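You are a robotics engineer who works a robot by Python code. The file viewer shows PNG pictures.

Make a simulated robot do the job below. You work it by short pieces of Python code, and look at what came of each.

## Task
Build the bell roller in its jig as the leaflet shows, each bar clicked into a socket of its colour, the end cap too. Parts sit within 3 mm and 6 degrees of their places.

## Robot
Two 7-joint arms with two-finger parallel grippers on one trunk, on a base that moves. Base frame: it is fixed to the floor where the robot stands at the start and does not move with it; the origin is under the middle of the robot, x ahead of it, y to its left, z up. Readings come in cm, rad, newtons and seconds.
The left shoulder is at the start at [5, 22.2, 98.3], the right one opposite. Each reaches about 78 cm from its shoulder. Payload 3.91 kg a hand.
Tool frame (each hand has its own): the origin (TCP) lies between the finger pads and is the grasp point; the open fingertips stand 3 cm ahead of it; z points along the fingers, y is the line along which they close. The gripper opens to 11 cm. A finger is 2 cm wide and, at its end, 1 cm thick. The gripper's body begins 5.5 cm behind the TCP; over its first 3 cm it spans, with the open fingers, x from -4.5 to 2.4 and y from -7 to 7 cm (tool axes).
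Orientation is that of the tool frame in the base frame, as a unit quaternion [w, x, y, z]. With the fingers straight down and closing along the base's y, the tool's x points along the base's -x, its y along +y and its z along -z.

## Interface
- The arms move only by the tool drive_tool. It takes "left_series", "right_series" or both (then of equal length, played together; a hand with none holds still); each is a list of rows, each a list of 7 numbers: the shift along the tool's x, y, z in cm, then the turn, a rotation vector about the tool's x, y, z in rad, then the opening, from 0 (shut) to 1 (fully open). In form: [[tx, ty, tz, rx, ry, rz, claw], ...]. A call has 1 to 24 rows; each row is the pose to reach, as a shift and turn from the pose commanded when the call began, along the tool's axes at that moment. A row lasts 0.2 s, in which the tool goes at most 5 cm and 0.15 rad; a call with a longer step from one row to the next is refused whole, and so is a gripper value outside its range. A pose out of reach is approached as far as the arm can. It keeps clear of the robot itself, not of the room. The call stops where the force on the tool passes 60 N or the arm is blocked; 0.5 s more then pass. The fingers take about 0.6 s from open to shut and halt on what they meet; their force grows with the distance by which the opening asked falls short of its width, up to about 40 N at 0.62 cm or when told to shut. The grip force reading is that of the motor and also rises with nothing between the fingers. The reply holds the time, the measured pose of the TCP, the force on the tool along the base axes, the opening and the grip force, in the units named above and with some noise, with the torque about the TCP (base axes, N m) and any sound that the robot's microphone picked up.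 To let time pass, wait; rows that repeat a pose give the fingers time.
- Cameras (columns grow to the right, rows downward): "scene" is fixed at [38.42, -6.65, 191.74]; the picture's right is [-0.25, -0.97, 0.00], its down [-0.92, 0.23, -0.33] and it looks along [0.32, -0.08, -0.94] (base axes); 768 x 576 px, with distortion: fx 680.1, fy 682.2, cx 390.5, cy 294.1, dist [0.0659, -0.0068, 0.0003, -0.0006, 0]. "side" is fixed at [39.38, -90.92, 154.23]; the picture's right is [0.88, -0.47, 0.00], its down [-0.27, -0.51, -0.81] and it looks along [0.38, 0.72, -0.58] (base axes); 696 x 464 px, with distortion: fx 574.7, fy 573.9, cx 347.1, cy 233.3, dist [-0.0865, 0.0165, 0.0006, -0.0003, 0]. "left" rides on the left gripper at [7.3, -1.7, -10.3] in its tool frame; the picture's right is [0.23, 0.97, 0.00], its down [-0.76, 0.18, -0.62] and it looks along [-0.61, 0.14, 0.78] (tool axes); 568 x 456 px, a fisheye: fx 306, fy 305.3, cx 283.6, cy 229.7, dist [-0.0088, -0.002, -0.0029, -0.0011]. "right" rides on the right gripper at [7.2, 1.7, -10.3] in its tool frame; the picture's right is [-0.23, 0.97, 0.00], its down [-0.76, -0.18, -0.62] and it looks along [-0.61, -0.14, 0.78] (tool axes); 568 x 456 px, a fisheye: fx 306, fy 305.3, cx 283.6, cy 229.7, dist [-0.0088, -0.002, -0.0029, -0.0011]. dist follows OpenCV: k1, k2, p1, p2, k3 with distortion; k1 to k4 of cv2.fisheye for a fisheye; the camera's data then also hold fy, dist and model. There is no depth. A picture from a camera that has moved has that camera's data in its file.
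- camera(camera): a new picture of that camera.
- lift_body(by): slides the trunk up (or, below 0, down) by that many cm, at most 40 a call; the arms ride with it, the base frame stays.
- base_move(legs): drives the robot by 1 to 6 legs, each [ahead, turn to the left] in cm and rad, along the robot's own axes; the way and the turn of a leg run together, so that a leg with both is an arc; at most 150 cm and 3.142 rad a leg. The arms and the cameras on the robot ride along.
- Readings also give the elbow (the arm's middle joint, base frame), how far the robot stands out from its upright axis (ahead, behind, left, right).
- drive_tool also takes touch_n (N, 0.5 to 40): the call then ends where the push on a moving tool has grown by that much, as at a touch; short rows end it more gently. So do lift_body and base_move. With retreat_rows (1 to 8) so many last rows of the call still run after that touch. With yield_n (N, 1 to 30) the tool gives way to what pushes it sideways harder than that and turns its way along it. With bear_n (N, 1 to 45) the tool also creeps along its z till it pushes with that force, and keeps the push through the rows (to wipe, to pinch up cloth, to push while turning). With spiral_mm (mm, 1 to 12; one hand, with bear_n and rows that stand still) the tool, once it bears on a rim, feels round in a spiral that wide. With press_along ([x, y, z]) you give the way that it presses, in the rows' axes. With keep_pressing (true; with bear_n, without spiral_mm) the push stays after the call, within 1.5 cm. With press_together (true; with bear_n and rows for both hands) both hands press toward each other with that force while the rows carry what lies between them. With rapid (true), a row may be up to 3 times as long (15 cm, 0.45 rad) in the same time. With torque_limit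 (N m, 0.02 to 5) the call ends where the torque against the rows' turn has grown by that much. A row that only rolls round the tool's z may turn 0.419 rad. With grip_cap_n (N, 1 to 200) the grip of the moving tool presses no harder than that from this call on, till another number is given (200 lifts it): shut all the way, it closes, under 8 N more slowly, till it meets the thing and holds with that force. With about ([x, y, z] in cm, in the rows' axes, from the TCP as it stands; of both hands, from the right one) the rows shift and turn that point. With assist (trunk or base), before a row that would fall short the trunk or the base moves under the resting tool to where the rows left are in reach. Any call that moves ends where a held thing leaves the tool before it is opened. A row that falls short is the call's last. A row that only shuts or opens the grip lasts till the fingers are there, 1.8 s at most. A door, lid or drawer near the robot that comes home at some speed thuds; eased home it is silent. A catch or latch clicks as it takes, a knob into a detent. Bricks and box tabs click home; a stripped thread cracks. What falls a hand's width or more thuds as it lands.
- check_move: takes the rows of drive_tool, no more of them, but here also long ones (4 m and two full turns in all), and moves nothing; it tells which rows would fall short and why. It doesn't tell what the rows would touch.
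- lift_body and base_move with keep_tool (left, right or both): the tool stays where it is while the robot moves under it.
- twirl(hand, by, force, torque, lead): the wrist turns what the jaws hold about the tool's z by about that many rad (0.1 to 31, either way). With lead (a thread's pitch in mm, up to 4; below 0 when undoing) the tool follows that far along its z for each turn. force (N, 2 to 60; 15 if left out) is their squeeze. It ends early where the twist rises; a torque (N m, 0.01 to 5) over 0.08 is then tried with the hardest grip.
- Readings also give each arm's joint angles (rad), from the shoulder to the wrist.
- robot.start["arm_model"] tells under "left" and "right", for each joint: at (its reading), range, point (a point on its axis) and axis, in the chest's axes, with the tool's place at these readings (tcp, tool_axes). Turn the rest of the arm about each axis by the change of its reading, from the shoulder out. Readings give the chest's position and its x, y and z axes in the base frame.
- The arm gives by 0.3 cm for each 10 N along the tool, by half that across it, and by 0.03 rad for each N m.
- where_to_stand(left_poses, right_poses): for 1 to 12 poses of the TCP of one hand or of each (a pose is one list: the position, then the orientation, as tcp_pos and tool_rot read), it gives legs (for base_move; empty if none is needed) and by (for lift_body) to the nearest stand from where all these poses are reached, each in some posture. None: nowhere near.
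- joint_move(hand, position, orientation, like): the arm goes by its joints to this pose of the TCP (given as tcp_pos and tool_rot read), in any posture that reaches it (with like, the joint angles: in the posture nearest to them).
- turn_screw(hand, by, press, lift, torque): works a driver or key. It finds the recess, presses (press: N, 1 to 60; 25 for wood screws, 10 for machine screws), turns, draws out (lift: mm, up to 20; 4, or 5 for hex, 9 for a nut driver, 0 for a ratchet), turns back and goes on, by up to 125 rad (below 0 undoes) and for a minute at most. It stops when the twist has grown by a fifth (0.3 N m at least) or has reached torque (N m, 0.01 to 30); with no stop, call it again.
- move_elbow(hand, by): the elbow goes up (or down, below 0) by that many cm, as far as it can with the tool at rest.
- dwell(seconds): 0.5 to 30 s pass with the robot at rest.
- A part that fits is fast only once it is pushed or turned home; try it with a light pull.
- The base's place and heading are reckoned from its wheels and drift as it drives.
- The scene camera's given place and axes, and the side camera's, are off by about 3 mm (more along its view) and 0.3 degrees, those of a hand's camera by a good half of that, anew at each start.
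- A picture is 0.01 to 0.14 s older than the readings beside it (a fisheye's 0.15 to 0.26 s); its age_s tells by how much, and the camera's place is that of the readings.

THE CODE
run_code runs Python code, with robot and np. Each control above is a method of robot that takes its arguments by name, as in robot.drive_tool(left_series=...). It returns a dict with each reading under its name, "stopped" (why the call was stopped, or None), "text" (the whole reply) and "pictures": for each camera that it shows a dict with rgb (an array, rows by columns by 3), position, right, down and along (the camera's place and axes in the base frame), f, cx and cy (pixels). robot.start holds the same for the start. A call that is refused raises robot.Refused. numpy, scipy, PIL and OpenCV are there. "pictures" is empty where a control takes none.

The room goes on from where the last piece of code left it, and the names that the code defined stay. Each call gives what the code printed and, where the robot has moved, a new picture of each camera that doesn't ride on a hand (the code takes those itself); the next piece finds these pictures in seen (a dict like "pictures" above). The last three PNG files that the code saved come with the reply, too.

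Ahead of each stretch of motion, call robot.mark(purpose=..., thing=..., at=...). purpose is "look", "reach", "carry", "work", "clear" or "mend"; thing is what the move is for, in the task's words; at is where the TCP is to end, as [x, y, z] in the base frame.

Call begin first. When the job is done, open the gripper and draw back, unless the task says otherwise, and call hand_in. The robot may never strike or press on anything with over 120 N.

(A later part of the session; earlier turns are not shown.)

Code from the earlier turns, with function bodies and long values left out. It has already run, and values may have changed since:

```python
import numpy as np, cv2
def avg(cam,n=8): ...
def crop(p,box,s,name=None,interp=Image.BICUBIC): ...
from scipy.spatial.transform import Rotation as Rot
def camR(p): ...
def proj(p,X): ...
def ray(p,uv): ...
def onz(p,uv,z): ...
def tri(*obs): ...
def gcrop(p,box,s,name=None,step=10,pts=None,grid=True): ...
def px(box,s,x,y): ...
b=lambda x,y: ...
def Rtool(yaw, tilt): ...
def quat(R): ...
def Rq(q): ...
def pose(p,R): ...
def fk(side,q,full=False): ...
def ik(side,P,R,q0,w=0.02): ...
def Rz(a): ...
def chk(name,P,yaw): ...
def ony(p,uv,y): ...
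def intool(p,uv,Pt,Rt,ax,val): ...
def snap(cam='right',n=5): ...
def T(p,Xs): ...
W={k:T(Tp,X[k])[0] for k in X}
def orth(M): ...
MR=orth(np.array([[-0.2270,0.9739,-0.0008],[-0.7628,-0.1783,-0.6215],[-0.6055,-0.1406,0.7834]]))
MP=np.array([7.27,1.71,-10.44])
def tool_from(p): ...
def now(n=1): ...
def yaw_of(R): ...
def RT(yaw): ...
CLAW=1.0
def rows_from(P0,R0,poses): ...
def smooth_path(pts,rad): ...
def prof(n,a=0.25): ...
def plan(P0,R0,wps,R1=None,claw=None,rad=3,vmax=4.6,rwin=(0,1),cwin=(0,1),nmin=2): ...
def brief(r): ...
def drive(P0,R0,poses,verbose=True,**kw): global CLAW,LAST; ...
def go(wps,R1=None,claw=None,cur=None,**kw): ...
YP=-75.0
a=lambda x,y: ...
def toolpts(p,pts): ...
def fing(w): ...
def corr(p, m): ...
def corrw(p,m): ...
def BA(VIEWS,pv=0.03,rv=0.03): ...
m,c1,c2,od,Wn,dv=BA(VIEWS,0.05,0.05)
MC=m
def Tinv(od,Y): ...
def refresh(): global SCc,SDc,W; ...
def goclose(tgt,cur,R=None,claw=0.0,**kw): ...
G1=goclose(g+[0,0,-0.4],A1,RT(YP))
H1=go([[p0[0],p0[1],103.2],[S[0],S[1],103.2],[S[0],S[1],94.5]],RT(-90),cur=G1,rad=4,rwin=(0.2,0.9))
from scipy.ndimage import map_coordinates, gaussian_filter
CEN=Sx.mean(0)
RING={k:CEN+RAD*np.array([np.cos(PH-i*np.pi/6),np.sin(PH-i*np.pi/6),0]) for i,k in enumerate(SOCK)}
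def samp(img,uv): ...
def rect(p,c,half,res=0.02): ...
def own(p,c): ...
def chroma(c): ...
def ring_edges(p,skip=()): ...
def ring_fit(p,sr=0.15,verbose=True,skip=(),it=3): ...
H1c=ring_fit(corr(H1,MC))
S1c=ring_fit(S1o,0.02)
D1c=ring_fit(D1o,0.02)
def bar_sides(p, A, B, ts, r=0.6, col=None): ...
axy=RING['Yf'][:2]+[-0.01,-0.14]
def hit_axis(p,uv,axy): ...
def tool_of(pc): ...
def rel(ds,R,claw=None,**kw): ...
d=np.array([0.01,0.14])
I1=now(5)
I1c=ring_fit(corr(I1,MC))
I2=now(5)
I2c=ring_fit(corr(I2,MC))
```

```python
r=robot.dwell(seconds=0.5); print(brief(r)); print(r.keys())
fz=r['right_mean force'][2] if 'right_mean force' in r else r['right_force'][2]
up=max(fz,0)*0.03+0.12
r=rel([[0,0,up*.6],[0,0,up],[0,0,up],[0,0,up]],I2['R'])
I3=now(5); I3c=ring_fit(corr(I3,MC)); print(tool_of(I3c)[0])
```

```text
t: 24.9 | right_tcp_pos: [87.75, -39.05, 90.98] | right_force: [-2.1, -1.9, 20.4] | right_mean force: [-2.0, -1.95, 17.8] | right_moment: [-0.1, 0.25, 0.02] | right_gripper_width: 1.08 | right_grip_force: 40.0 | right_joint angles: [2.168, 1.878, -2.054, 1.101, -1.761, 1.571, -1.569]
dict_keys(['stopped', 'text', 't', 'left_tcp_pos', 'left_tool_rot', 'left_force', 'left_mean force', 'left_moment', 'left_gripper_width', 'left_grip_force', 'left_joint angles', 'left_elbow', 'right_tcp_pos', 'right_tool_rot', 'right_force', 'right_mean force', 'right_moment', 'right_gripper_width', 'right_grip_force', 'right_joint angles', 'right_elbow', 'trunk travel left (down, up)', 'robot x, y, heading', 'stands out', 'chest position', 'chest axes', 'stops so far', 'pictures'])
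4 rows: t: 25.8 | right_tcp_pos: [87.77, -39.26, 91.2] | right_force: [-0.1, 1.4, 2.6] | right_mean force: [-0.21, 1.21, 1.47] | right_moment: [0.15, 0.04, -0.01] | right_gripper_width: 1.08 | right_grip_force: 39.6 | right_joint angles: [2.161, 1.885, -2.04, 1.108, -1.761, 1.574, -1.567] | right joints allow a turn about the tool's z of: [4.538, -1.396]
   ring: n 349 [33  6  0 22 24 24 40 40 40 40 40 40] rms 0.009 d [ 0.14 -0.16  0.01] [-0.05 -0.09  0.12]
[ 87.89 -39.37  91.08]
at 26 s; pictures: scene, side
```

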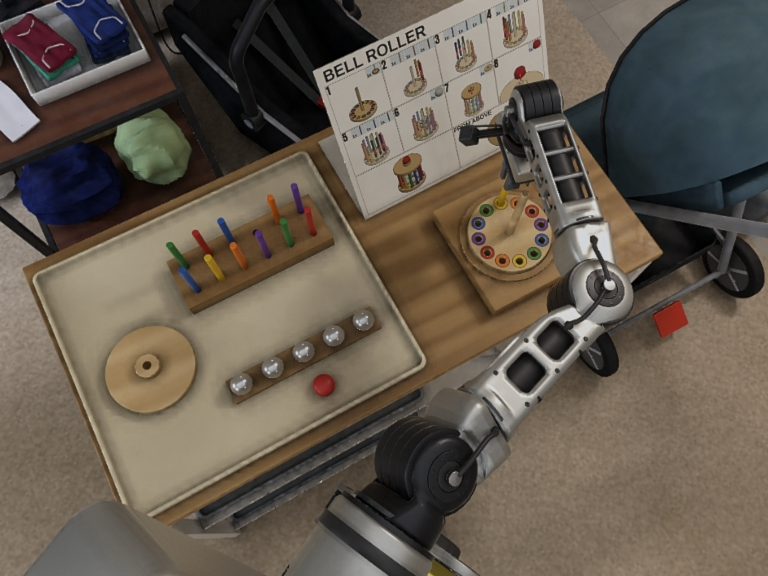

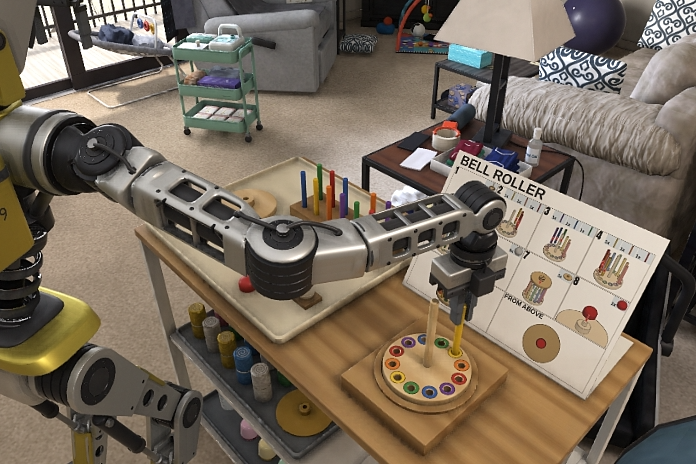

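```python
r=rel([[0,0,.2]]*3,I3['R'])
I4=now(5); I4c=ring_fit(corr(I4,MC)); print(tool_of(I4c)[0])
```

```text
3 rows: t: 26.5 | right_tcp_pos: [87.76, -39.32, 91.18] | right_force: [1.1, 0.7, -2.4] | right_mean force: [0.25, 1.55, -1.61] | right_moment: [0.15, 0.03, -0.02] | right_gripper_width: 1.08 | right_grip_force: 39.9 | right_joint angles: [2.159, 1.888, -2.035, 1.112, -1.763, 1.578, -1.567] | right joints allow a turn about the tool's z of: [4.538, -1.396]
   ring: n 348 [33  6  0 22 24 23 40 40 40 40 40 40] rms 0.008 d [ 0.09  0.09 -0.11] [ 0.04 -0.16  0.44]
[ 87.89 -39.37  91.08]
at 27 s; pictures: scene, side
```

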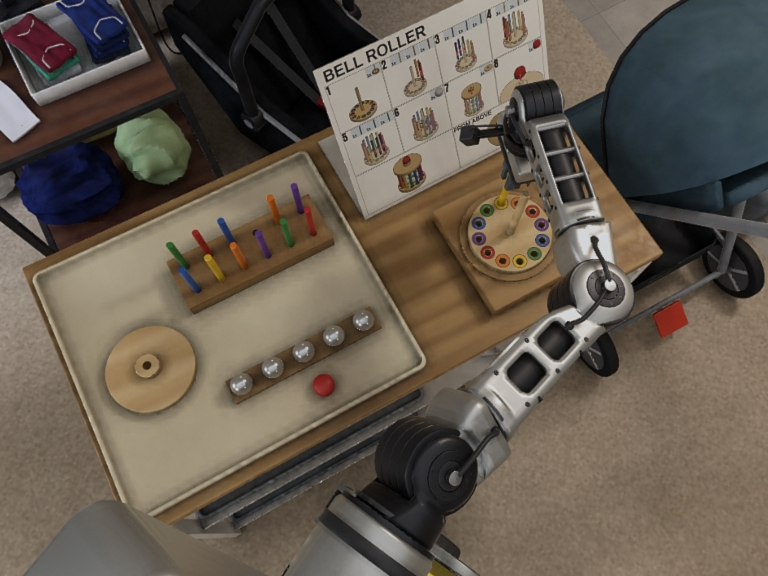

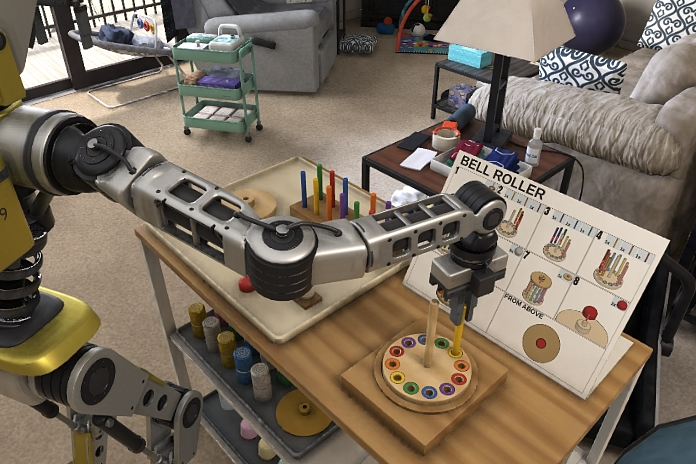

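```python
JOBS=[('fO','Of',-66),('nR','Rr',-95),('fP','Pl',-75),('fB','Bl',-55),('nG','Gl',-75),('nY','Yn',-75),('nO','On',-75),('fR','Rl',-124),('nP','Pr',-124),('nB','Br',-55),('fG','Gr',-88)]
LAB=Tinv(od,tri((SCc,px((400,70),14,462,395)),(SDc,px((465,230),16,738,335)))[0])[0]; print(LAB)
def camat(Pp,R):
    p=dict(H1); p['position']=Pp+R@MP; p['right'],p['down'],p['along']=MR@R.T; p['R']=R; p['tcp']=Pp; return corr(p,MC)
for b,s,y in JOBS+[('nP','Pr',-30)]:
    for nm,Pp,R in((b,W[b],RT(YP)),(s,RING[s]+[0,0,13.5],RT(y))):
        p=camat(Pp,R); print(nm,proj(p,LAB)[0],'%.1f'%np.linalg.norm(p['position']-LAB),end='   ')
    print()
# rack grid in the robot's frame
RK=['fG','fR','fB','fY','fO','fP','nB','nY','nO','nP','nG','nR']
for k in RK: print(k,W[k])
print([ (p['tcp'],np.degrees(Rot.from_matrix(p['R']@RT(-90).T).as_rotvec())) for p in (H1,I1,I3,I4)])
```

```text
[105.65 -30.77  90.33]
fO [367.89 428.88] 41.3   Of [591.3  92.3] 24.8   
nR [410.74 412.02] 37.4   Rr [546.79 -79.87] 24.1   
fP [368.08 420.36] 36.9   Pl [590.4  169.34] 28.1   
fB [367.3  440.65] 50.1   Bl [540.31 233.89] 27.6   
nG [406.72 420.97] 41.7   Gl [571.39 122.05] 23.6   
nY [397.08 439.59] 54.9   Yn [633.68 123.08] 32.8   
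nO [399.79 434.47] 50.5   On [623.08 149.54] 32.2   
fR [367.31 444.86] 54.5   Rl [ 536.88 -100.94] 25.4   
nP [402.8  428.93] 46.1   Pr [ 377.37 -184.5 ] 24.8   
nB [394.8  443.94] 59.3   Br [619.67 170.28] 33.2   
fG [367.13 448.74] 59.0   Gr [625.33  16.07] 30.9   
nP [402.8  428.93] 46.1   Pr [562.9 257.4] 33.6   
fG [89.43 17.81 88.66]
fR [90.61 13.45 88.68]
fB [91.82  9.13 88.65]
fY [92.97  4.76 88.68]
fO [94.16  0.46 88.66]
fP [95.34 -3.92 88.72]
nB [84.62 16.53 88.62]
nY [85.82 12.15 88.64]
nO [86.99  7.79 88.66]
nP [88.19  3.48 88.61]
nG [89.34 -0.9  88.7 ]
nR [90.58 -5.24 88.7 ]
[(array([ 87.79, -39.52,  94.38]), array([-0.3 ,  0.16, -0.26])), (array([ 87.87, -39.28,  92.12]), array([-0.31,  0.29, -0.21])), (array([ 87.71, -39.2 ,  91.06]), array([ 0.41, -0.23, -0.14])), (array([ 87.72, -39.45,  91.19]), array([ 0.27, -0.08, -0.35]))]
at 27 s; pictures: none, as the robot has not moved
```

```python
CP=np.array([87.76,-39.36,91.27]); CR=Rot.from_rotvec(np.radians([0.0,0.05,-0.22])).as_matrix()@RT(-90)
RACKOFF=np.array([-0.17,0.04,0.0]); TOPZ=88.68; OPEN=0.26
def timed(P0,R0,wps,R1,rad=3.5,vmax=4.9,vc=3.6,acc=1.7,vend=0.5,rwin=None,claw=None,cwin=(0,1)):
    out,s=smooth_path([P0]+list(wps),rad); L=s[-1]; ss=np.linspace(0,L,600); pp=np.stack([np.interp(ss,s,out[:,k]) for k in range(3)],1)
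    lim=np.full(600,vmax); rv=Rot.from_matrix(R1@R0.T).as_rotvec(); an=np.linalg.norm(rv)
    for w in wps[:-1]:
        d=np.linalg.norm(pp-np.asarray(w),axis=1); lim[d<(np.max(rad))]=vc
    s0,s1=(0,L) if rwin is None else (rwin[0],L-rwin[1])
    if an>1e-3: k=(ss>=s0-1)&(ss<=s1+1); lim[k]=np.minimum(lim[k],0.14*(s1-s0)/an)
    lim[0]=0.8; lim[-1]=vend; ds=ss[1]
    for i in range(1,600): lim[i]=min(lim[i],np.sqrt(lim[i-1]**2+2*acc*ds))
    for i in range(598,-1,-1): lim[i]=min(lim[i],np.sqrt(lim[i+1]**2+2*acc*ds))
    t=np.r_[0,np.cumsum(ds*2/(lim[1:]+lim[:-1]))]; n=int(np.ceil(t[-1])); si=np.interp(np.arange(1,n+1)*t[-1]/n,t,ss)
    g=np.clip((si-s0)/(s1-s0),0,1); h=np.clip((si/L-cwin[0])/(cwin[1]-cwin[0]),0,1); c1=CLAW if claw is None else claw
    return [(np.array([np.interp(x,ss,pp[:,k]) for k in range(3)]),Rot.from_rotvec(rv*gi).as_matrix()@R0,CLAW+(c1-CLAW)*hi) for x,gi,hi in zip(si,g,h)]
def run(poses,free=True,n=5,**kw):
    global CP,CR
    while poses:
        part,poses=poses[:24],poses[24:]
        r=drive(CP,CR,part,verbose=False,**kw); CP,CR=np.array(part[-1][0],float),part[-1][1]
        f=r.get('right_mean force',r['right_force'])
        print('%2d rows t %.1f F'%(len(part),r['t']),np.array(f),'w',r['right_gripper_width'],'q',np.array(r['right_joint angles']),'STOP '+str(r['stopped']) if r['stopped'] else '',[l for l in r['text'].split('\n') if l.startswith('heard') or 'short' in l])
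        if r['stopped']: break
    p=now(n); p['r']=r
    dp=(p['tcp']+np.array(r['right_tcp_pos']))/2-CP; dr=(Rot.from_matrix(p['R']@CR.T).as_rotvec()+Rot.from_matrix(Rq(r['right_tool_rot'])@CR.T).as_rotvec())/2
    print('      meas-cmd',dp,np.degrees(dr))
    if free and not r['stopped']:
        CP=CP+0.2*dp; CR=Rot.from_rotvec(0.15*dr).as_matrix()@CR
    return p
def camcmd(p):
    q=dict(p); q['position']=CP+CR@MP; q['right'],q['down'],q['along']=MR@CR.T; q['R']=CR; q['tcp']=CP.copy(); return corr(q,MC)
def bar_off(p,A,B,n=14,span=0.6):
    ss=np.arange(-1.4,1.401,0.02); G=0
    for t in np.linspace(0,1,n):
        Q=A+(B-A)*t; nn=np.cross(B-A,Q-p['position']); nn/=np.linalg.norm(nn)
        c=samp(p['rgb'],proj(p,Q+ss[:,None]*nn)); c=np.log(c+8); c=c-0.6*c.mean(1,keepdims=True)
        G=G+np.linalg.norm(np.gradient(gaussian_filter(c,(1.5,0)),axis=0),axis=1)
    G=gaussian_filter(G,1.5); oo=np.arange(-span,span,0.01)
    sc=np.sqrt(np.interp(oo-0.575,ss,G)*np.interp(oo+0.575,ss,G)); i=np.argmax(sc); return oo[i],nn,sc[i]/np.median(sc)
def segdist(a,b,c):
    a,b,c=[np.asarray(v)[:2] for v in(a,b,c)]; t=np.clip((c-a)@(b-a)/((b-a)@(b-a)),0,1); return np.linalg.norm(a+t*(b-a)-c)
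NAME=dict(Y='yellow',O='orange',R='red',P='purple',B='blue',G='green')
def fl(v): return [float(x) for x in v]
def release_and_reach(b,prev):
    global CLAW
    g=np.r_[(W[b]+RACKOFF)[:2],TOPZ-0.2]
    robot.mark(purpose="clear",thing=prev,at=fl(CP))
    run([(CP,CR,OPEN)],free=False,n=1)
    robot.mark(purpose="reach",thing=NAME[b[1]]+" bar",at=fl(g))
    z1=100.5 if segdist(CP,g,CEN)<4.5 else 98.5
    p=run(timed(CP,CR,[[CP[0],CP[1],z1],[g[0],g[1],97.5],g],RT(YP),rad=3.5,vc=3.3,rwin=(7,8)))
    q=camcmd(p); o,nn,sc=bar_off(q,CP+CR@[0,0,3.5],CP+CR@[0,0,8.3]); print('   bar offset %.2f'%o,nn,'score %.1f'%sc)
    return p,o,nn,sc
print(bar_off(corr(G1,MC),G1['tcp']+G1['R']@[0,0,3.5],G1['tcp']+G1['R']@[0,0,8.3]))
p,o,nn,sc=release_and_reach('fO','yellow bar')
gcrop(p,(170,40,400,300),4,'a.png',pts=proj(camcmd(p),[CP+CR@[0,0,z] for z in (-0.2,3,6,9.2)]))
```

```text
(np.float64(-0.009999999999999454), array([-1.  , -0.04,  0.  ]), np.float64(4.213006528858014))
 1 rows t 27.1 F [-0.07  0.05 -0.95] w 2.88 q [ 2.16  1.88 -2.04  1.11 -1.77  1.58 -1.56]  []
      meas-cmd [ 0.1   0.02 -0.1 ] [-0.06 -0.2  -0.02]
15 rows t 30.6 F [-0.3 -0.2  0.2] w 2.88 q [ 1.68  0.96 -2.08  1.07 -1.31  1.24 -1.05]  []
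      meas-cmd [ 0.07  0.21 -0.2 ] [-0.12 -0.04 -0.09]
   bar offset -0.10 [-1.   -0.04 -0.  ] score 5.1
at 31 s; pictures: scene, side, a.png
```

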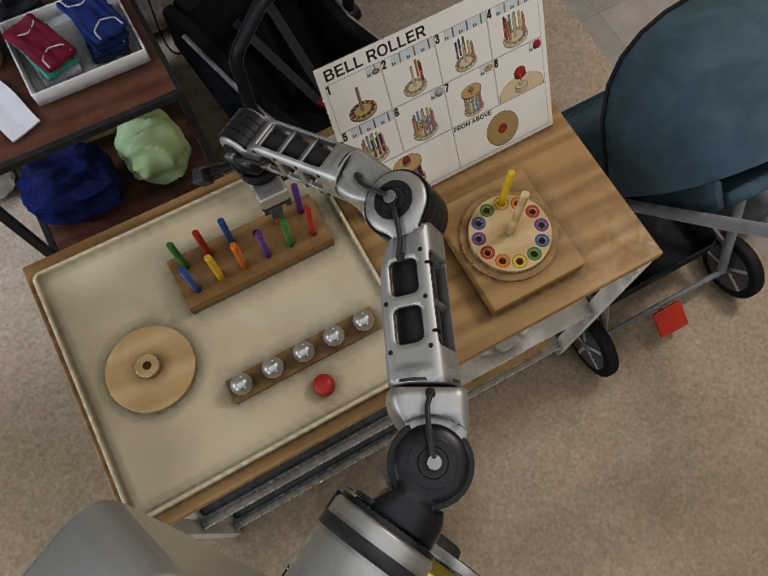

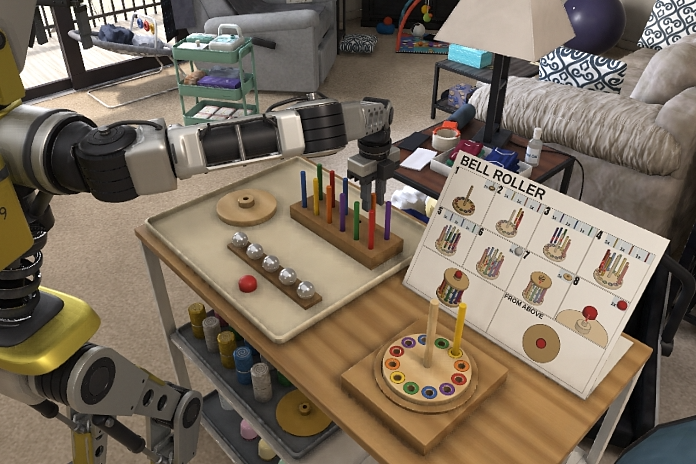

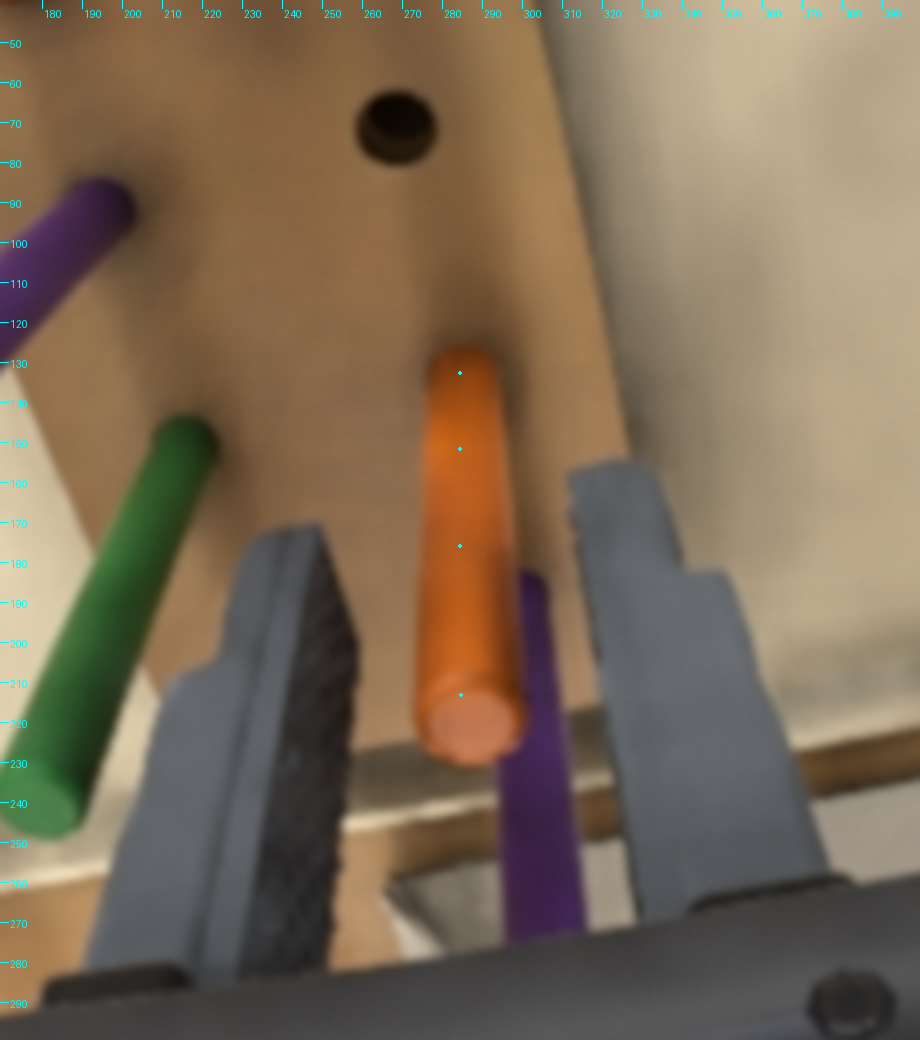

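```python
DONE=['Yf']; ZT=None; RO=np.array([-0.09,0.0,0.0])
def grip(p,o,nn,dx=0.0):
    global ZT
    zs=[p['tcp'][2],p['r']['right_tcp_pos'][2]]
    t=CP+(o*nn if abs(o)>0.05 else 0)+CR@[dx,0,0]
    ps=([(t,CR,CLAW)] if np.linalg.norm(t-CP)>0.01 else [])+[(t,CR,0.0)]
    p2=run(ps,free=False,n=2); zs+=[p2['tcp'][2],p2['r']['right_tcp_pos'][2]]
    ZT=np.mean(zs)-TOPZ; print('   top in tool z %.2f'%ZT)
    assert 0.9<p2['r']['right_gripper_width']<1.3
    return p2
def carry(b,s,yaw):
    S=RING[s]+RO; hz=CEN[2]+1.5+12.1+ZT
    robot.mark(purpose="carry",thing=NAME[b[1]]+" bar",at=fl([S[0],S[1],hz]))
    z2=109.0 if segdist(CP,S,CEN)<3.0 else 105.6
    near=[k for k in DONE if segdist(CP,S,RING[k])<4.5]
    if not near and z2<109: z2=103.0
    ps=timed(CP,CR,[[CP[0],CP[1],102.6],[S[0],S[1],z2],[S[0],S[1],hz]],RT(yaw),rad=3.5,vc=3.5,rwin=(8,7))
    return run(ps)
def tip_fix(p,s,show=None):
    q=ring_fit(corr(p,MC),skip=[]); Pq,Rr=tool_of(q)
    A,B=Pq+Rr@[0,0,5.0],Pq+Rr@[0,0,11.0]; o,nn,sc=bar_off(q,A,B,span=0.3)
    zs=np.arange(11.0,17.0,0.02); line=Pq+np.outer(zs,Rr[:,2])+o*nn
    c=np.mean([samp(q['rgb'],proj(q,line+k*nn)) for k in(-0.1,0,0.1)],0); cb=c[:25].mean(0)
    dark=np.array([52,38,26.]); f=np.linalg.norm(c-cb,axis=1)/np.linalg.norm(dark-cb)
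    g=np.gradient(gaussian_filter(f,4)); win=(zs>12.3+ZT)&(zs<15.8+ZT); i=np.argmax(g*win)
    uv=proj(q,line[i])[0]; zc=Pq[2]-(13.98+ZT); tip=onz(q,uv,zc); tip=tip-Rr[:,2]*2.0
    d=RING[s][:2]-tip[:2]; print('   side off %.2f sc %.1f end z_tool %.2f f %.2f  tcp'%(o,sc,zs[i],f[min(i+40,len(f)-1)]),Pq,'in hand',(Rr.T@(tip-Pq))[:2],'corr',d)
    if show: gcrop(q,(225,60,345,240),5,show,pts=[uv,proj(q,RING[s])[0]])
    return d,q,Pq
ZT=-0.28; print('test on first bar:'); tip_fix(H1,'Yf')
p2=grip(p,o,nn,-0.1)
h=carry('fO','Of',-66); d,q,Pq=tip_fix(h,'Of','a.png')
```

```text
test on first bar:
   ring: n 373 [34 15 10 27 25 22 40 40 40 40 40 40] rms 0.010 d [0.06 0.04 0.09] [-0.   -0.14  0.12]
   side off 0.07 sc 1.4 end z_tool 13.54 f 0.96  tcp [ 87.89 -39.48  94.47] in hand [-0.03 -0.08] corr [0.05 0.14]
 2 rows t 31.3 F [0.2 0.3 0.9] w 1.04 q [ 1.67  0.96 -2.08  1.07 -1.31  1.24 -1.05]  []
      meas-cmd [-0.06  0.09 -0.12] [-0.04 -0.13 -0.08]
   top in tool z -0.39
18 rows t 35.5 F [ 0.2 -0.3 -0.3] w 1.04 q [ 2.22  1.9  -1.94  1.05 -1.87  1.69 -2.08]  []
      meas-cmd [ 0.02  0.03 -0.1 ] [-0.05  0.01 -0.32]
   ring: n 354 [29 22 36 40 12 29 40 40 23 17 29 37] rms 0.010 d [ 0.01 -0.02 -0.08] [ 0.03 -0.11  0.47]
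   side off 0.06 sc 2.0 end z_tool 14.08 f 0.86  tcp [ 87.09 -42.31  93.41] in hand [ 0.16 -0.02] corr [ 0.07 -0.15]
at 35 s; pictures: scene, side, a.png
```

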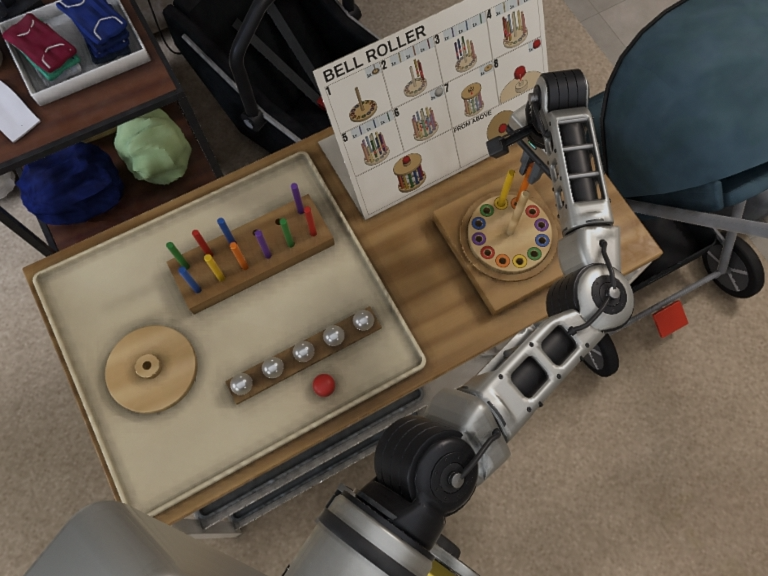

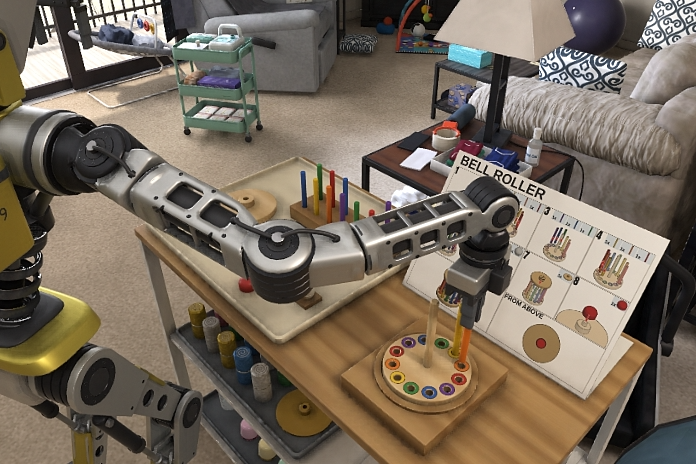

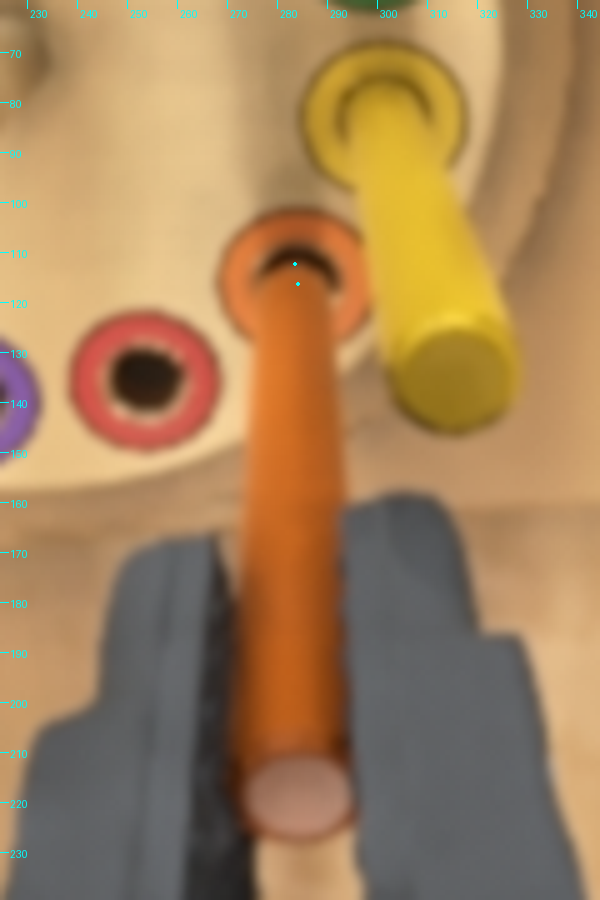

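```python
SEAT={}
def press(b,s,d,Pq,n=11,force=18):
    global CP
    robot.mark(purpose="work",thing=NAME[b[1]]+" bar",at=fl([CP[0]+d[0],CP[1]+d[1],91.1]))
    t=CP+[d[0],d[1],0]; z0=CP[2]
    p=run([(t,CR,0.0)]*n,free=False,n=3,bear_n=force); r=p['r']
    q=ring_fit(corr(p,MC),verbose=False); Ps,_=tool_of(q); top=Ps[2]-ZT; fz=r['right_force'][2]
    snapd='snap' in r['text']; print('   snap',snapd,'tcp',Ps,'bar top %.2f'%top,'moment',r['right_moment'])
    drop=Pq[2]-Ps[2]+max(fz,0)/25
    CP=CP+CR[:,2]*drop
    SEAT[s]=(snapd,top)
    return snapd and top<91.65,p,fz
def pull(fz,s):
    global CP
    up=(max(fz,0)+2.5)/25
    ps=[(CP-CR[:,2]*up*k,CR,0.0) for k in(0.6,1,1,1)]
    p=run(ps,free=False,n=3); q=ring_fit(corr(p,MC),verbose=False); Ps,_=tool_of(q); f=p['r']['right_mean force'][2]
    print('   pull %.1f N, bar top %.2f'%(f,Ps[2]-ZT))
    CP[2]=0.5*CP[2]+0.5*((p['tcp'][2]+p['r']['right_tcp_pos'][2])/2-f/25+0.08)
    ok=Ps[2]-ZT<SEAT[s][1]+0.12
    if ok: DONE.append(s)
    return ok
ok,p,fz=press('fO','Of',d,Pq)
if ok: print(pull(fz,'Of'))
```

```text
11 rows t 38.0 F [-1.5  -0.68 10.85] w 1.04 q [ 2.22  1.9  -2.03  1.02 -1.82  1.59 -2.09]  ['heard: snap']
      meas-cmd [-0.02  0.16 -2.51] [-0.29 -0.13 -0.18]
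   snap True tcp [ 87.16 -42.3   91.05] bar top 91.44 moment [-0.14, 0.2, -0.06]
 4 rows t 38.9 F [-0.09  2.23 -0.43] w 1.04 q [ 2.21  1.91 -2.01  1.03 -1.82  1.6  -2.09]  []
      meas-cmd [-0.02  0.08 -0.22] [ 0.17 -0.17 -0.18]
   pull -0.4 N, bar top 91.44
True
at 39 s; pictures: scene, side
```

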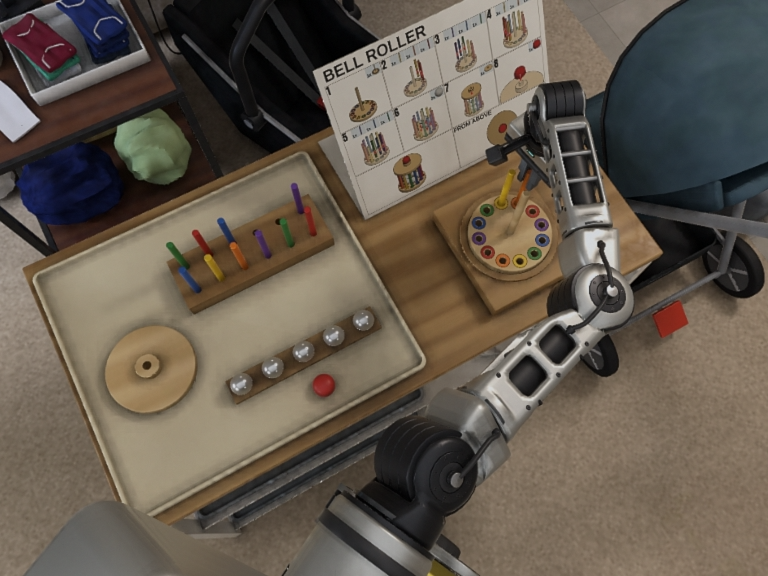

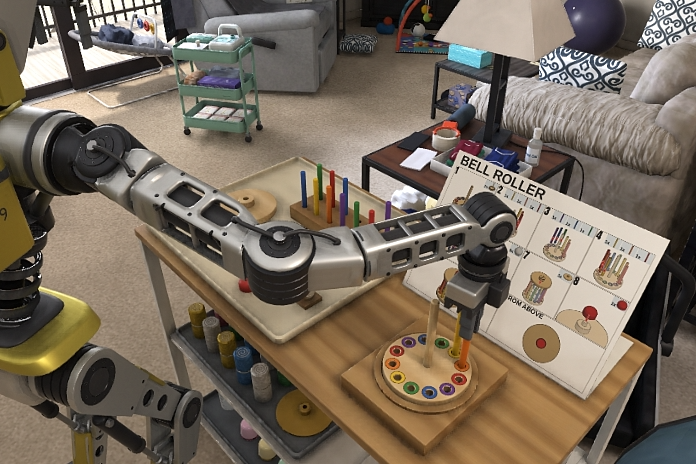

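```python
def pull(fz,s):
    global CP
    up=0.86
    ps=[(CP-CR[:,2]*up*k,CR,0.0) for k in(0.6,1,1,1)]
    p=run(ps,free=False,n=3); q=ring_fit(corr(p,MC),verbose=False); Ps,_=tool_of(q); f=p['r']['right_mean force'][2]
    print('   pull %.1f N, bar top %.2f'%(f,Ps[2]-ZT))
    CP[2]=0.5*CP[2]+0.5*((p['tcp'][2]+p['r']['right_tcp_pos'][2])/2-f/25+0.1)
    ok=Ps[2]-ZT<SEAT[s][1]+0.12
    if ok: DONE.append(s)
    return ok
def press(b,s,d,Pq,n=12,force=18):
    global CP
    robot.mark(purpose="work",thing=NAME[b[1]]+" bar",at=fl([CP[0]+d[0],CP[1]+d[1],91.1]))
    t=CP+[d[0],d[1],0]
    p=run([(t,CR,0.0)]*n,free=False,n=3,bear_n=force); r=p['r']
    q=ring_fit(corr(p,MC),verbose=False); Ps,_=tool_of(q); top=Ps[2]-ZT; fz=r['right_force'][2]
    snapd='snap' in r['text']; print('   snap',snapd,'tcp-socket',Ps-RING[s],'bar top %.2f'%top,'fz',fz,'moment',r['right_moment'])
    CP=CP+CR[:,2]*(Pq[2]-Ps[2]+force/25)
    SEAT[s]=(snapd,top)
    return snapd and top<91.7,p,fz
def carry(b,s,yaw):
    S=RING[s]+RO; hz=CEN[2]+1.9+12.1+ZT
    robot.mark(purpose="carry",thing=NAME[b[1]]+" bar",at=fl([S[0],S[1],hz]))
    z2=109.0 if segdist(CP,S,CEN)<3.0 else 105.6
    near=[k for k in DONE if segdist(CP,S,RING[k])<4.5]
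    if not near and z2<109: z2=103.0
    ps=timed(CP,CR,[[CP[0],CP[1],102.6],[S[0],S[1],z2],[S[0],S[1],hz]],RT(yaw),rad=3.5,vc=3.5,rwin=(8,7))
    return run(ps)
HOV={}; PICK={}
def cycle(b,s,yaw,prev,show='a.png'):
    global p,o,nn,sc,h,d,q,Pq,fz
    print('==',b,s)
    p,o,nn,sc=release_and_reach(b,prev); PICK[b]=p
    assert not p['r']['stopped'] and abs(o)<0.45 and sc>2,'pick check'
    grip(p,o,nn)
    h=carry(b,s,yaw); HOV[s]=h; assert not h['r']['stopped']
    d,q,Pq=tip_fix(h,s,show); assert np.linalg.norm(d)<0.5,'tip check'
    ok,p,fz=press(b,s,d,Pq); assert ok,'no snap'
    assert pull(fz,s),'pulled out'
RACKOFF=np.array([-0.1,-0.03,0.0])
cycle('nR','Rr',-95,'orange bar')
gcrop(PICK['nR'],(170,40,400,300),3,'b.png')
```

```text
== nR Rr
 1 rows t 39.5 F [0.11 0.93 0.27] w 2.87 q [ 2.21  1.91 -2.01  1.03 -1.82  1.6  -2.09]  []
      meas-cmd [-0.04  0.03 -0.14] [ 0.18 -0.17 -0.2 ]
14 rows t 42.7 F [-0.1 -0.8  0.5] w 2.87 q [ 1.78  1.21 -2.14  1.38 -1.42  1.22 -0.98]  []
      meas-cmd [-0.08  0.11 -0.17] [-0.1  -0.14  0.04]
   bar offset -0.03 [-1.   -0.04 -0.  ] score 10.9
 1 rows t 43.3 F [ 0.07 -0.24  0.28] w 1.06 q [ 1.79  1.22 -2.14  1.38 -1.42  1.22 -0.98]  []
      meas-cmd [-0.04 -0.01 -0.04] [-0.09 -0.12  0.03]
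   top in tool z -0.32
17 rows t 47.1 F [-0.2  0.4  0.3] w 1.06 q [ 1.7   1.94 -1.7   1.08 -1.6   1.54 -1.6 ]  []
      meas-cmd [ 0.    0.03 -0.29] [ 0.26 -0.13  0.15]
   ring: n 342 [28 23 25 40 40 12 28 40 40 21 16 29] rms 0.010 d [ 0.04 -0.07  0.29] [-0.06 -0.08  0.4 ]
   side off 0.08 sc 2.2 end z_tool 14.48 f 0.68  tcp [ 84.91 -44.54  94.11] in hand [ 0.25 -0.02] corr [ 0.04 -0.22]
12 rows t 49.9 F [-0.19 -0.62 10.87] w 1.06 q [ 1.7   1.92 -1.81  1.05 -1.55  1.45 -1.62]  ['heard: snap']
      meas-cmd [-0.07  0.13 -2.86] [-0.02 -0.11  0.1 ]
   snap True tcp-socket [-0.   -0.13 10.81] bar top 91.53 fz 17.3 moment [-0.04, 0.22, 0.06]
 4 rows t 50.7 F [-0.44  0.06 -2.27] w 1.06 q [ 1.7   1.93 -1.8   1.07 -1.55  1.45 -1.61]  []
      meas-cmd [-0.06  0.15 -0.08] [-0.13 -0.09  0.11]
   pull -2.3 N, bar top 91.54
at 51 s; pictures: scene, side, a.png, b.png
```

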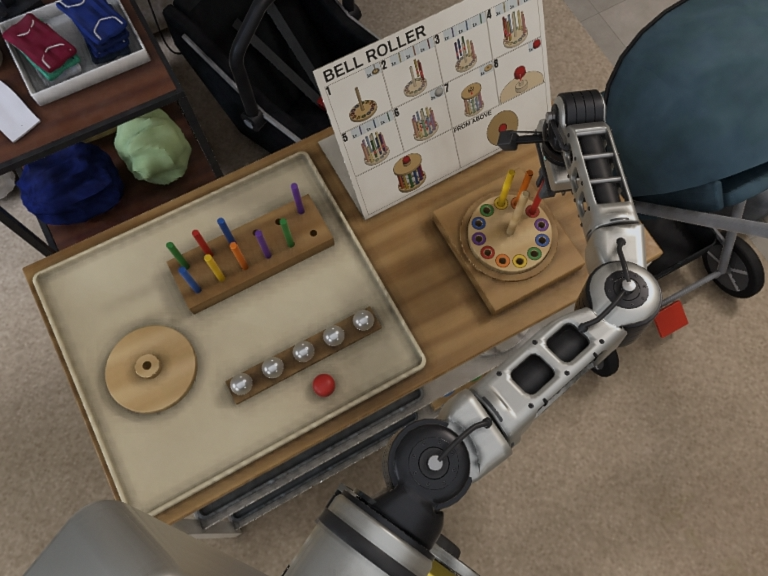

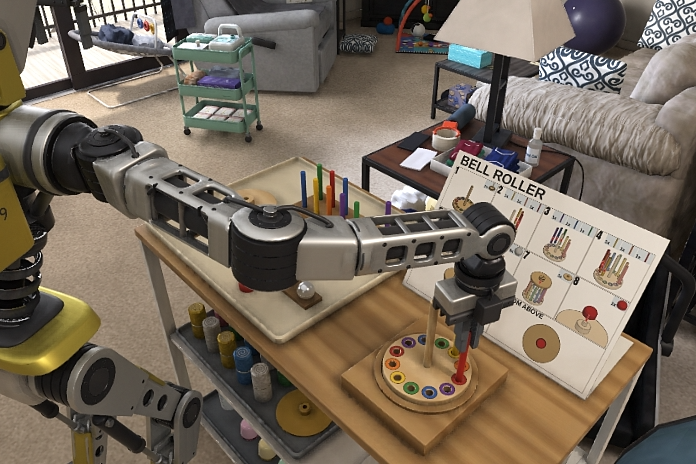

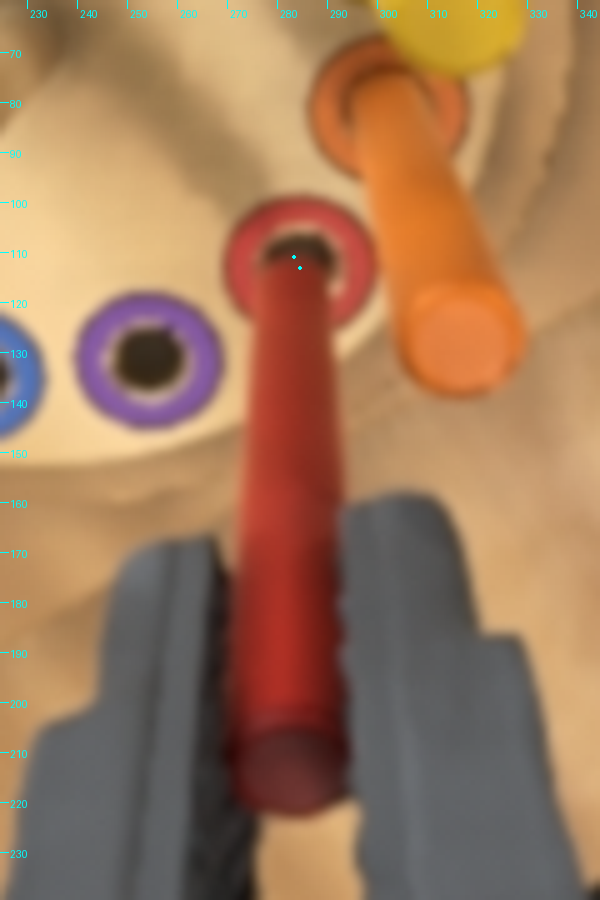

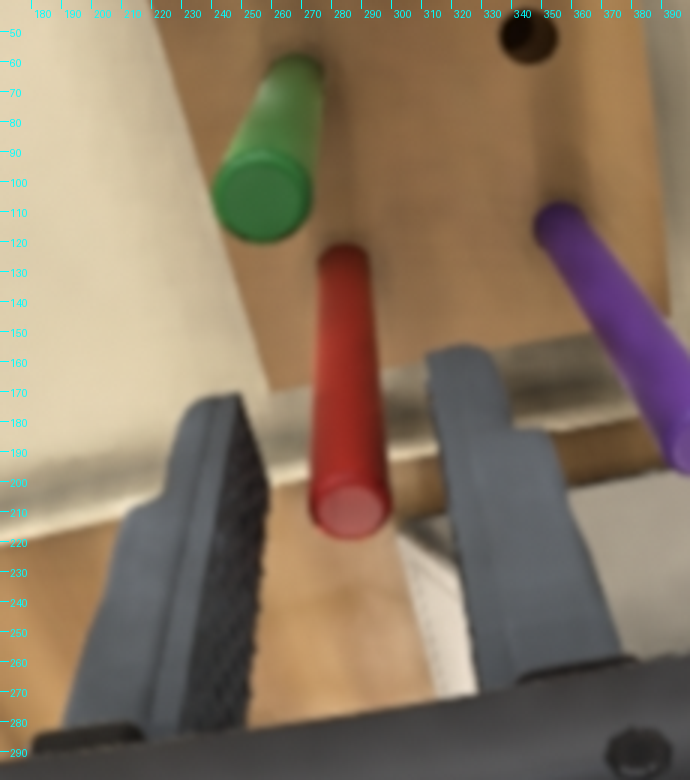

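```python
RACKOFF=np.array([-0.11,0.02,0.0])
cycle('fP','Pl',-75,'red bar','a.png')
cycle('fB','Bl',-52,'purple bar','b.png')
hb=HOV['Bl']; print(proj(hb,LAB)); gcrop(hb,(440,130,568,300),7,'c.png')
```

```text
== fP Pl
 1 rows t 51.3 F [-0.29  0.34 -0.76] w 2.86 q [ 1.69  1.93 -1.8   1.06 -1.55  1.45 -1.61]  []
      meas-cmd [-0.05  0.14 -0.02] [-0.14 -0.16  0.05]
16 rows t 55.1 F [-1.3  0.2  0.7] w 2.86 q [ 1.4   1.08 -1.57  1.05 -1.57  1.4  -1.13]  []
      meas-cmd [0.05 0.05 0.13] [-0.1   0.15 -0.05]
   bar offset 0.04 [-1.   -0.04  0.  ] score 12.4
 1 rows t 55.7 F [0.14 0.1  0.06] w 1.06 q [ 1.4   1.08 -1.57  1.05 -1.57  1.4  -1.13]  []
      meas-cmd [0.05 0.03 0.12] [-0.16  0.11 -0.05]
   top in tool z -0.06
15 rows t 59.2 F [-0.4  0.4 -1.1] w 1.06 q [ 1.58  2.03 -1.64  1.59 -1.57  1.51 -1.54]  []
      meas-cmd [-0.16 -0.17  0.02] [-0.06  0.03 -0.07]
   ring: n 295 [30  6  0  0  0 27 40 40 40 33 40 39] rms 0.013 d [ 0.04  0.07 -0.01] [ 0.06 -0.13  0.39]
   side off 0.07 sc 2.1 end z_tool 14.18 f 1.01  tcp [ 81.84 -33.83  94.35] in hand [ 0.09 -0.05] corr [0.25 0.09]
12 rows t 61.7 F [-1.09  0.46  9.5 ] w 1.06 q [ 1.55  2.01 -1.73  1.57 -1.56  1.4  -1.54]  ['heard: snap']
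      meas-cmd [-0.12  0.11 -2.91] [-0.   -0.03 -0.07]
   snap True tcp-socket [ 0.06 -0.01 11.  ] bar top 91.47 fz 18.0 moment [-0.07, 0.2, -0.03]
 4 rows t 62.6 F [-0.08  1.33 -1.33] w 1.06 q [ 1.55  2.01 -1.72  1.58 -1.56  1.41 -1.54]  []
      meas-cmd [-0.13  0.05 -0.04] [0.26 0.14 0.03]
   pull -1.3 N, bar top 91.48
== fB Bl
 1 rows t 63.2 F [ 0.05  0.19 -0.8 ] w 2.85 q [ 1.55  2.02 -1.72  1.58 -1.56  1.4  -1.54]  []
      meas-cmd [-0.12 -0.17 -0.1 ] [ 0.2  -0.38  0.01]
16 rows t 66.9 F [ 1.1 -0.8  0.7] w 2.85 q [ 1.38  0.82 -1.51  1.03 -1.65  1.43 -0.88]  []
      meas-cmd [-0.09 -0.12 -0.11] [-0.12 -0.22 -0.04]
   bar offset 0.00 [-1.   -0.04 -0.  ] score 10.2
 1 rows t 67.4 F [0.07 0.08 0.16] w 1.08 q [ 1.38  0.82 -1.51  1.03 -1.65  1.43 -0.88]  []
      meas-cmd [-0.07 -0.08 -0.1 ] [-0.1  -0.19 -0.03]
   top in tool z -0.31
18 rows t 71.5 F [0.  0.5 0.1] w 1.08 q [ 1.54  1.94 -1.62  1.44 -1.55  1.5  -1.99]  []
      meas-cmd [-0.13 -0.01 -0.1 ] [-0.01  0.05 -0.21]
   ring: n 276 [ 0  0  0  3 31 40 40 40 40 32 32 18] rms 0.009 d [-0.07 -0.04  0.02] [ 0.13 -0.14  0.42]
   side off 0.02 sc 1.8 end z_tool 14.36 f 0.62  tcp [ 84.7  -34.48  94.01] in hand [0.21 0.03] corr [ 0.33 -0.16]
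12 rows t 74.0 F [-0.05  0.27  9.4 ] w 1.08 q [ 1.51  1.91 -1.71  1.41 -1.52  1.38 -2.01]  ['heard: snap']
      meas-cmd [-0.14  0.14 -2.94] [ 0.02 -0.2  -0.13]
   snap True tcp-socket [ 0.13 -0.1  10.68] bar top 91.39 fz 18.5 moment [-0.04, 0.08, 0.02]
 4 rows t 74.9 F [-0.16  1.46 -1.14] w 1.08 q [ 1.51  1.92 -1.7   1.41 -1.51  1.39 -2.01]  []
      meas-cmd [ 0.01  0.05 -0.11] [ 0.26  0.06 -0.07]
   pull -1.1 N, bar top 91.41
[[533.76 245.57]]
at 75 s; pictures: scene, side, a.png, b.png, c.png
```

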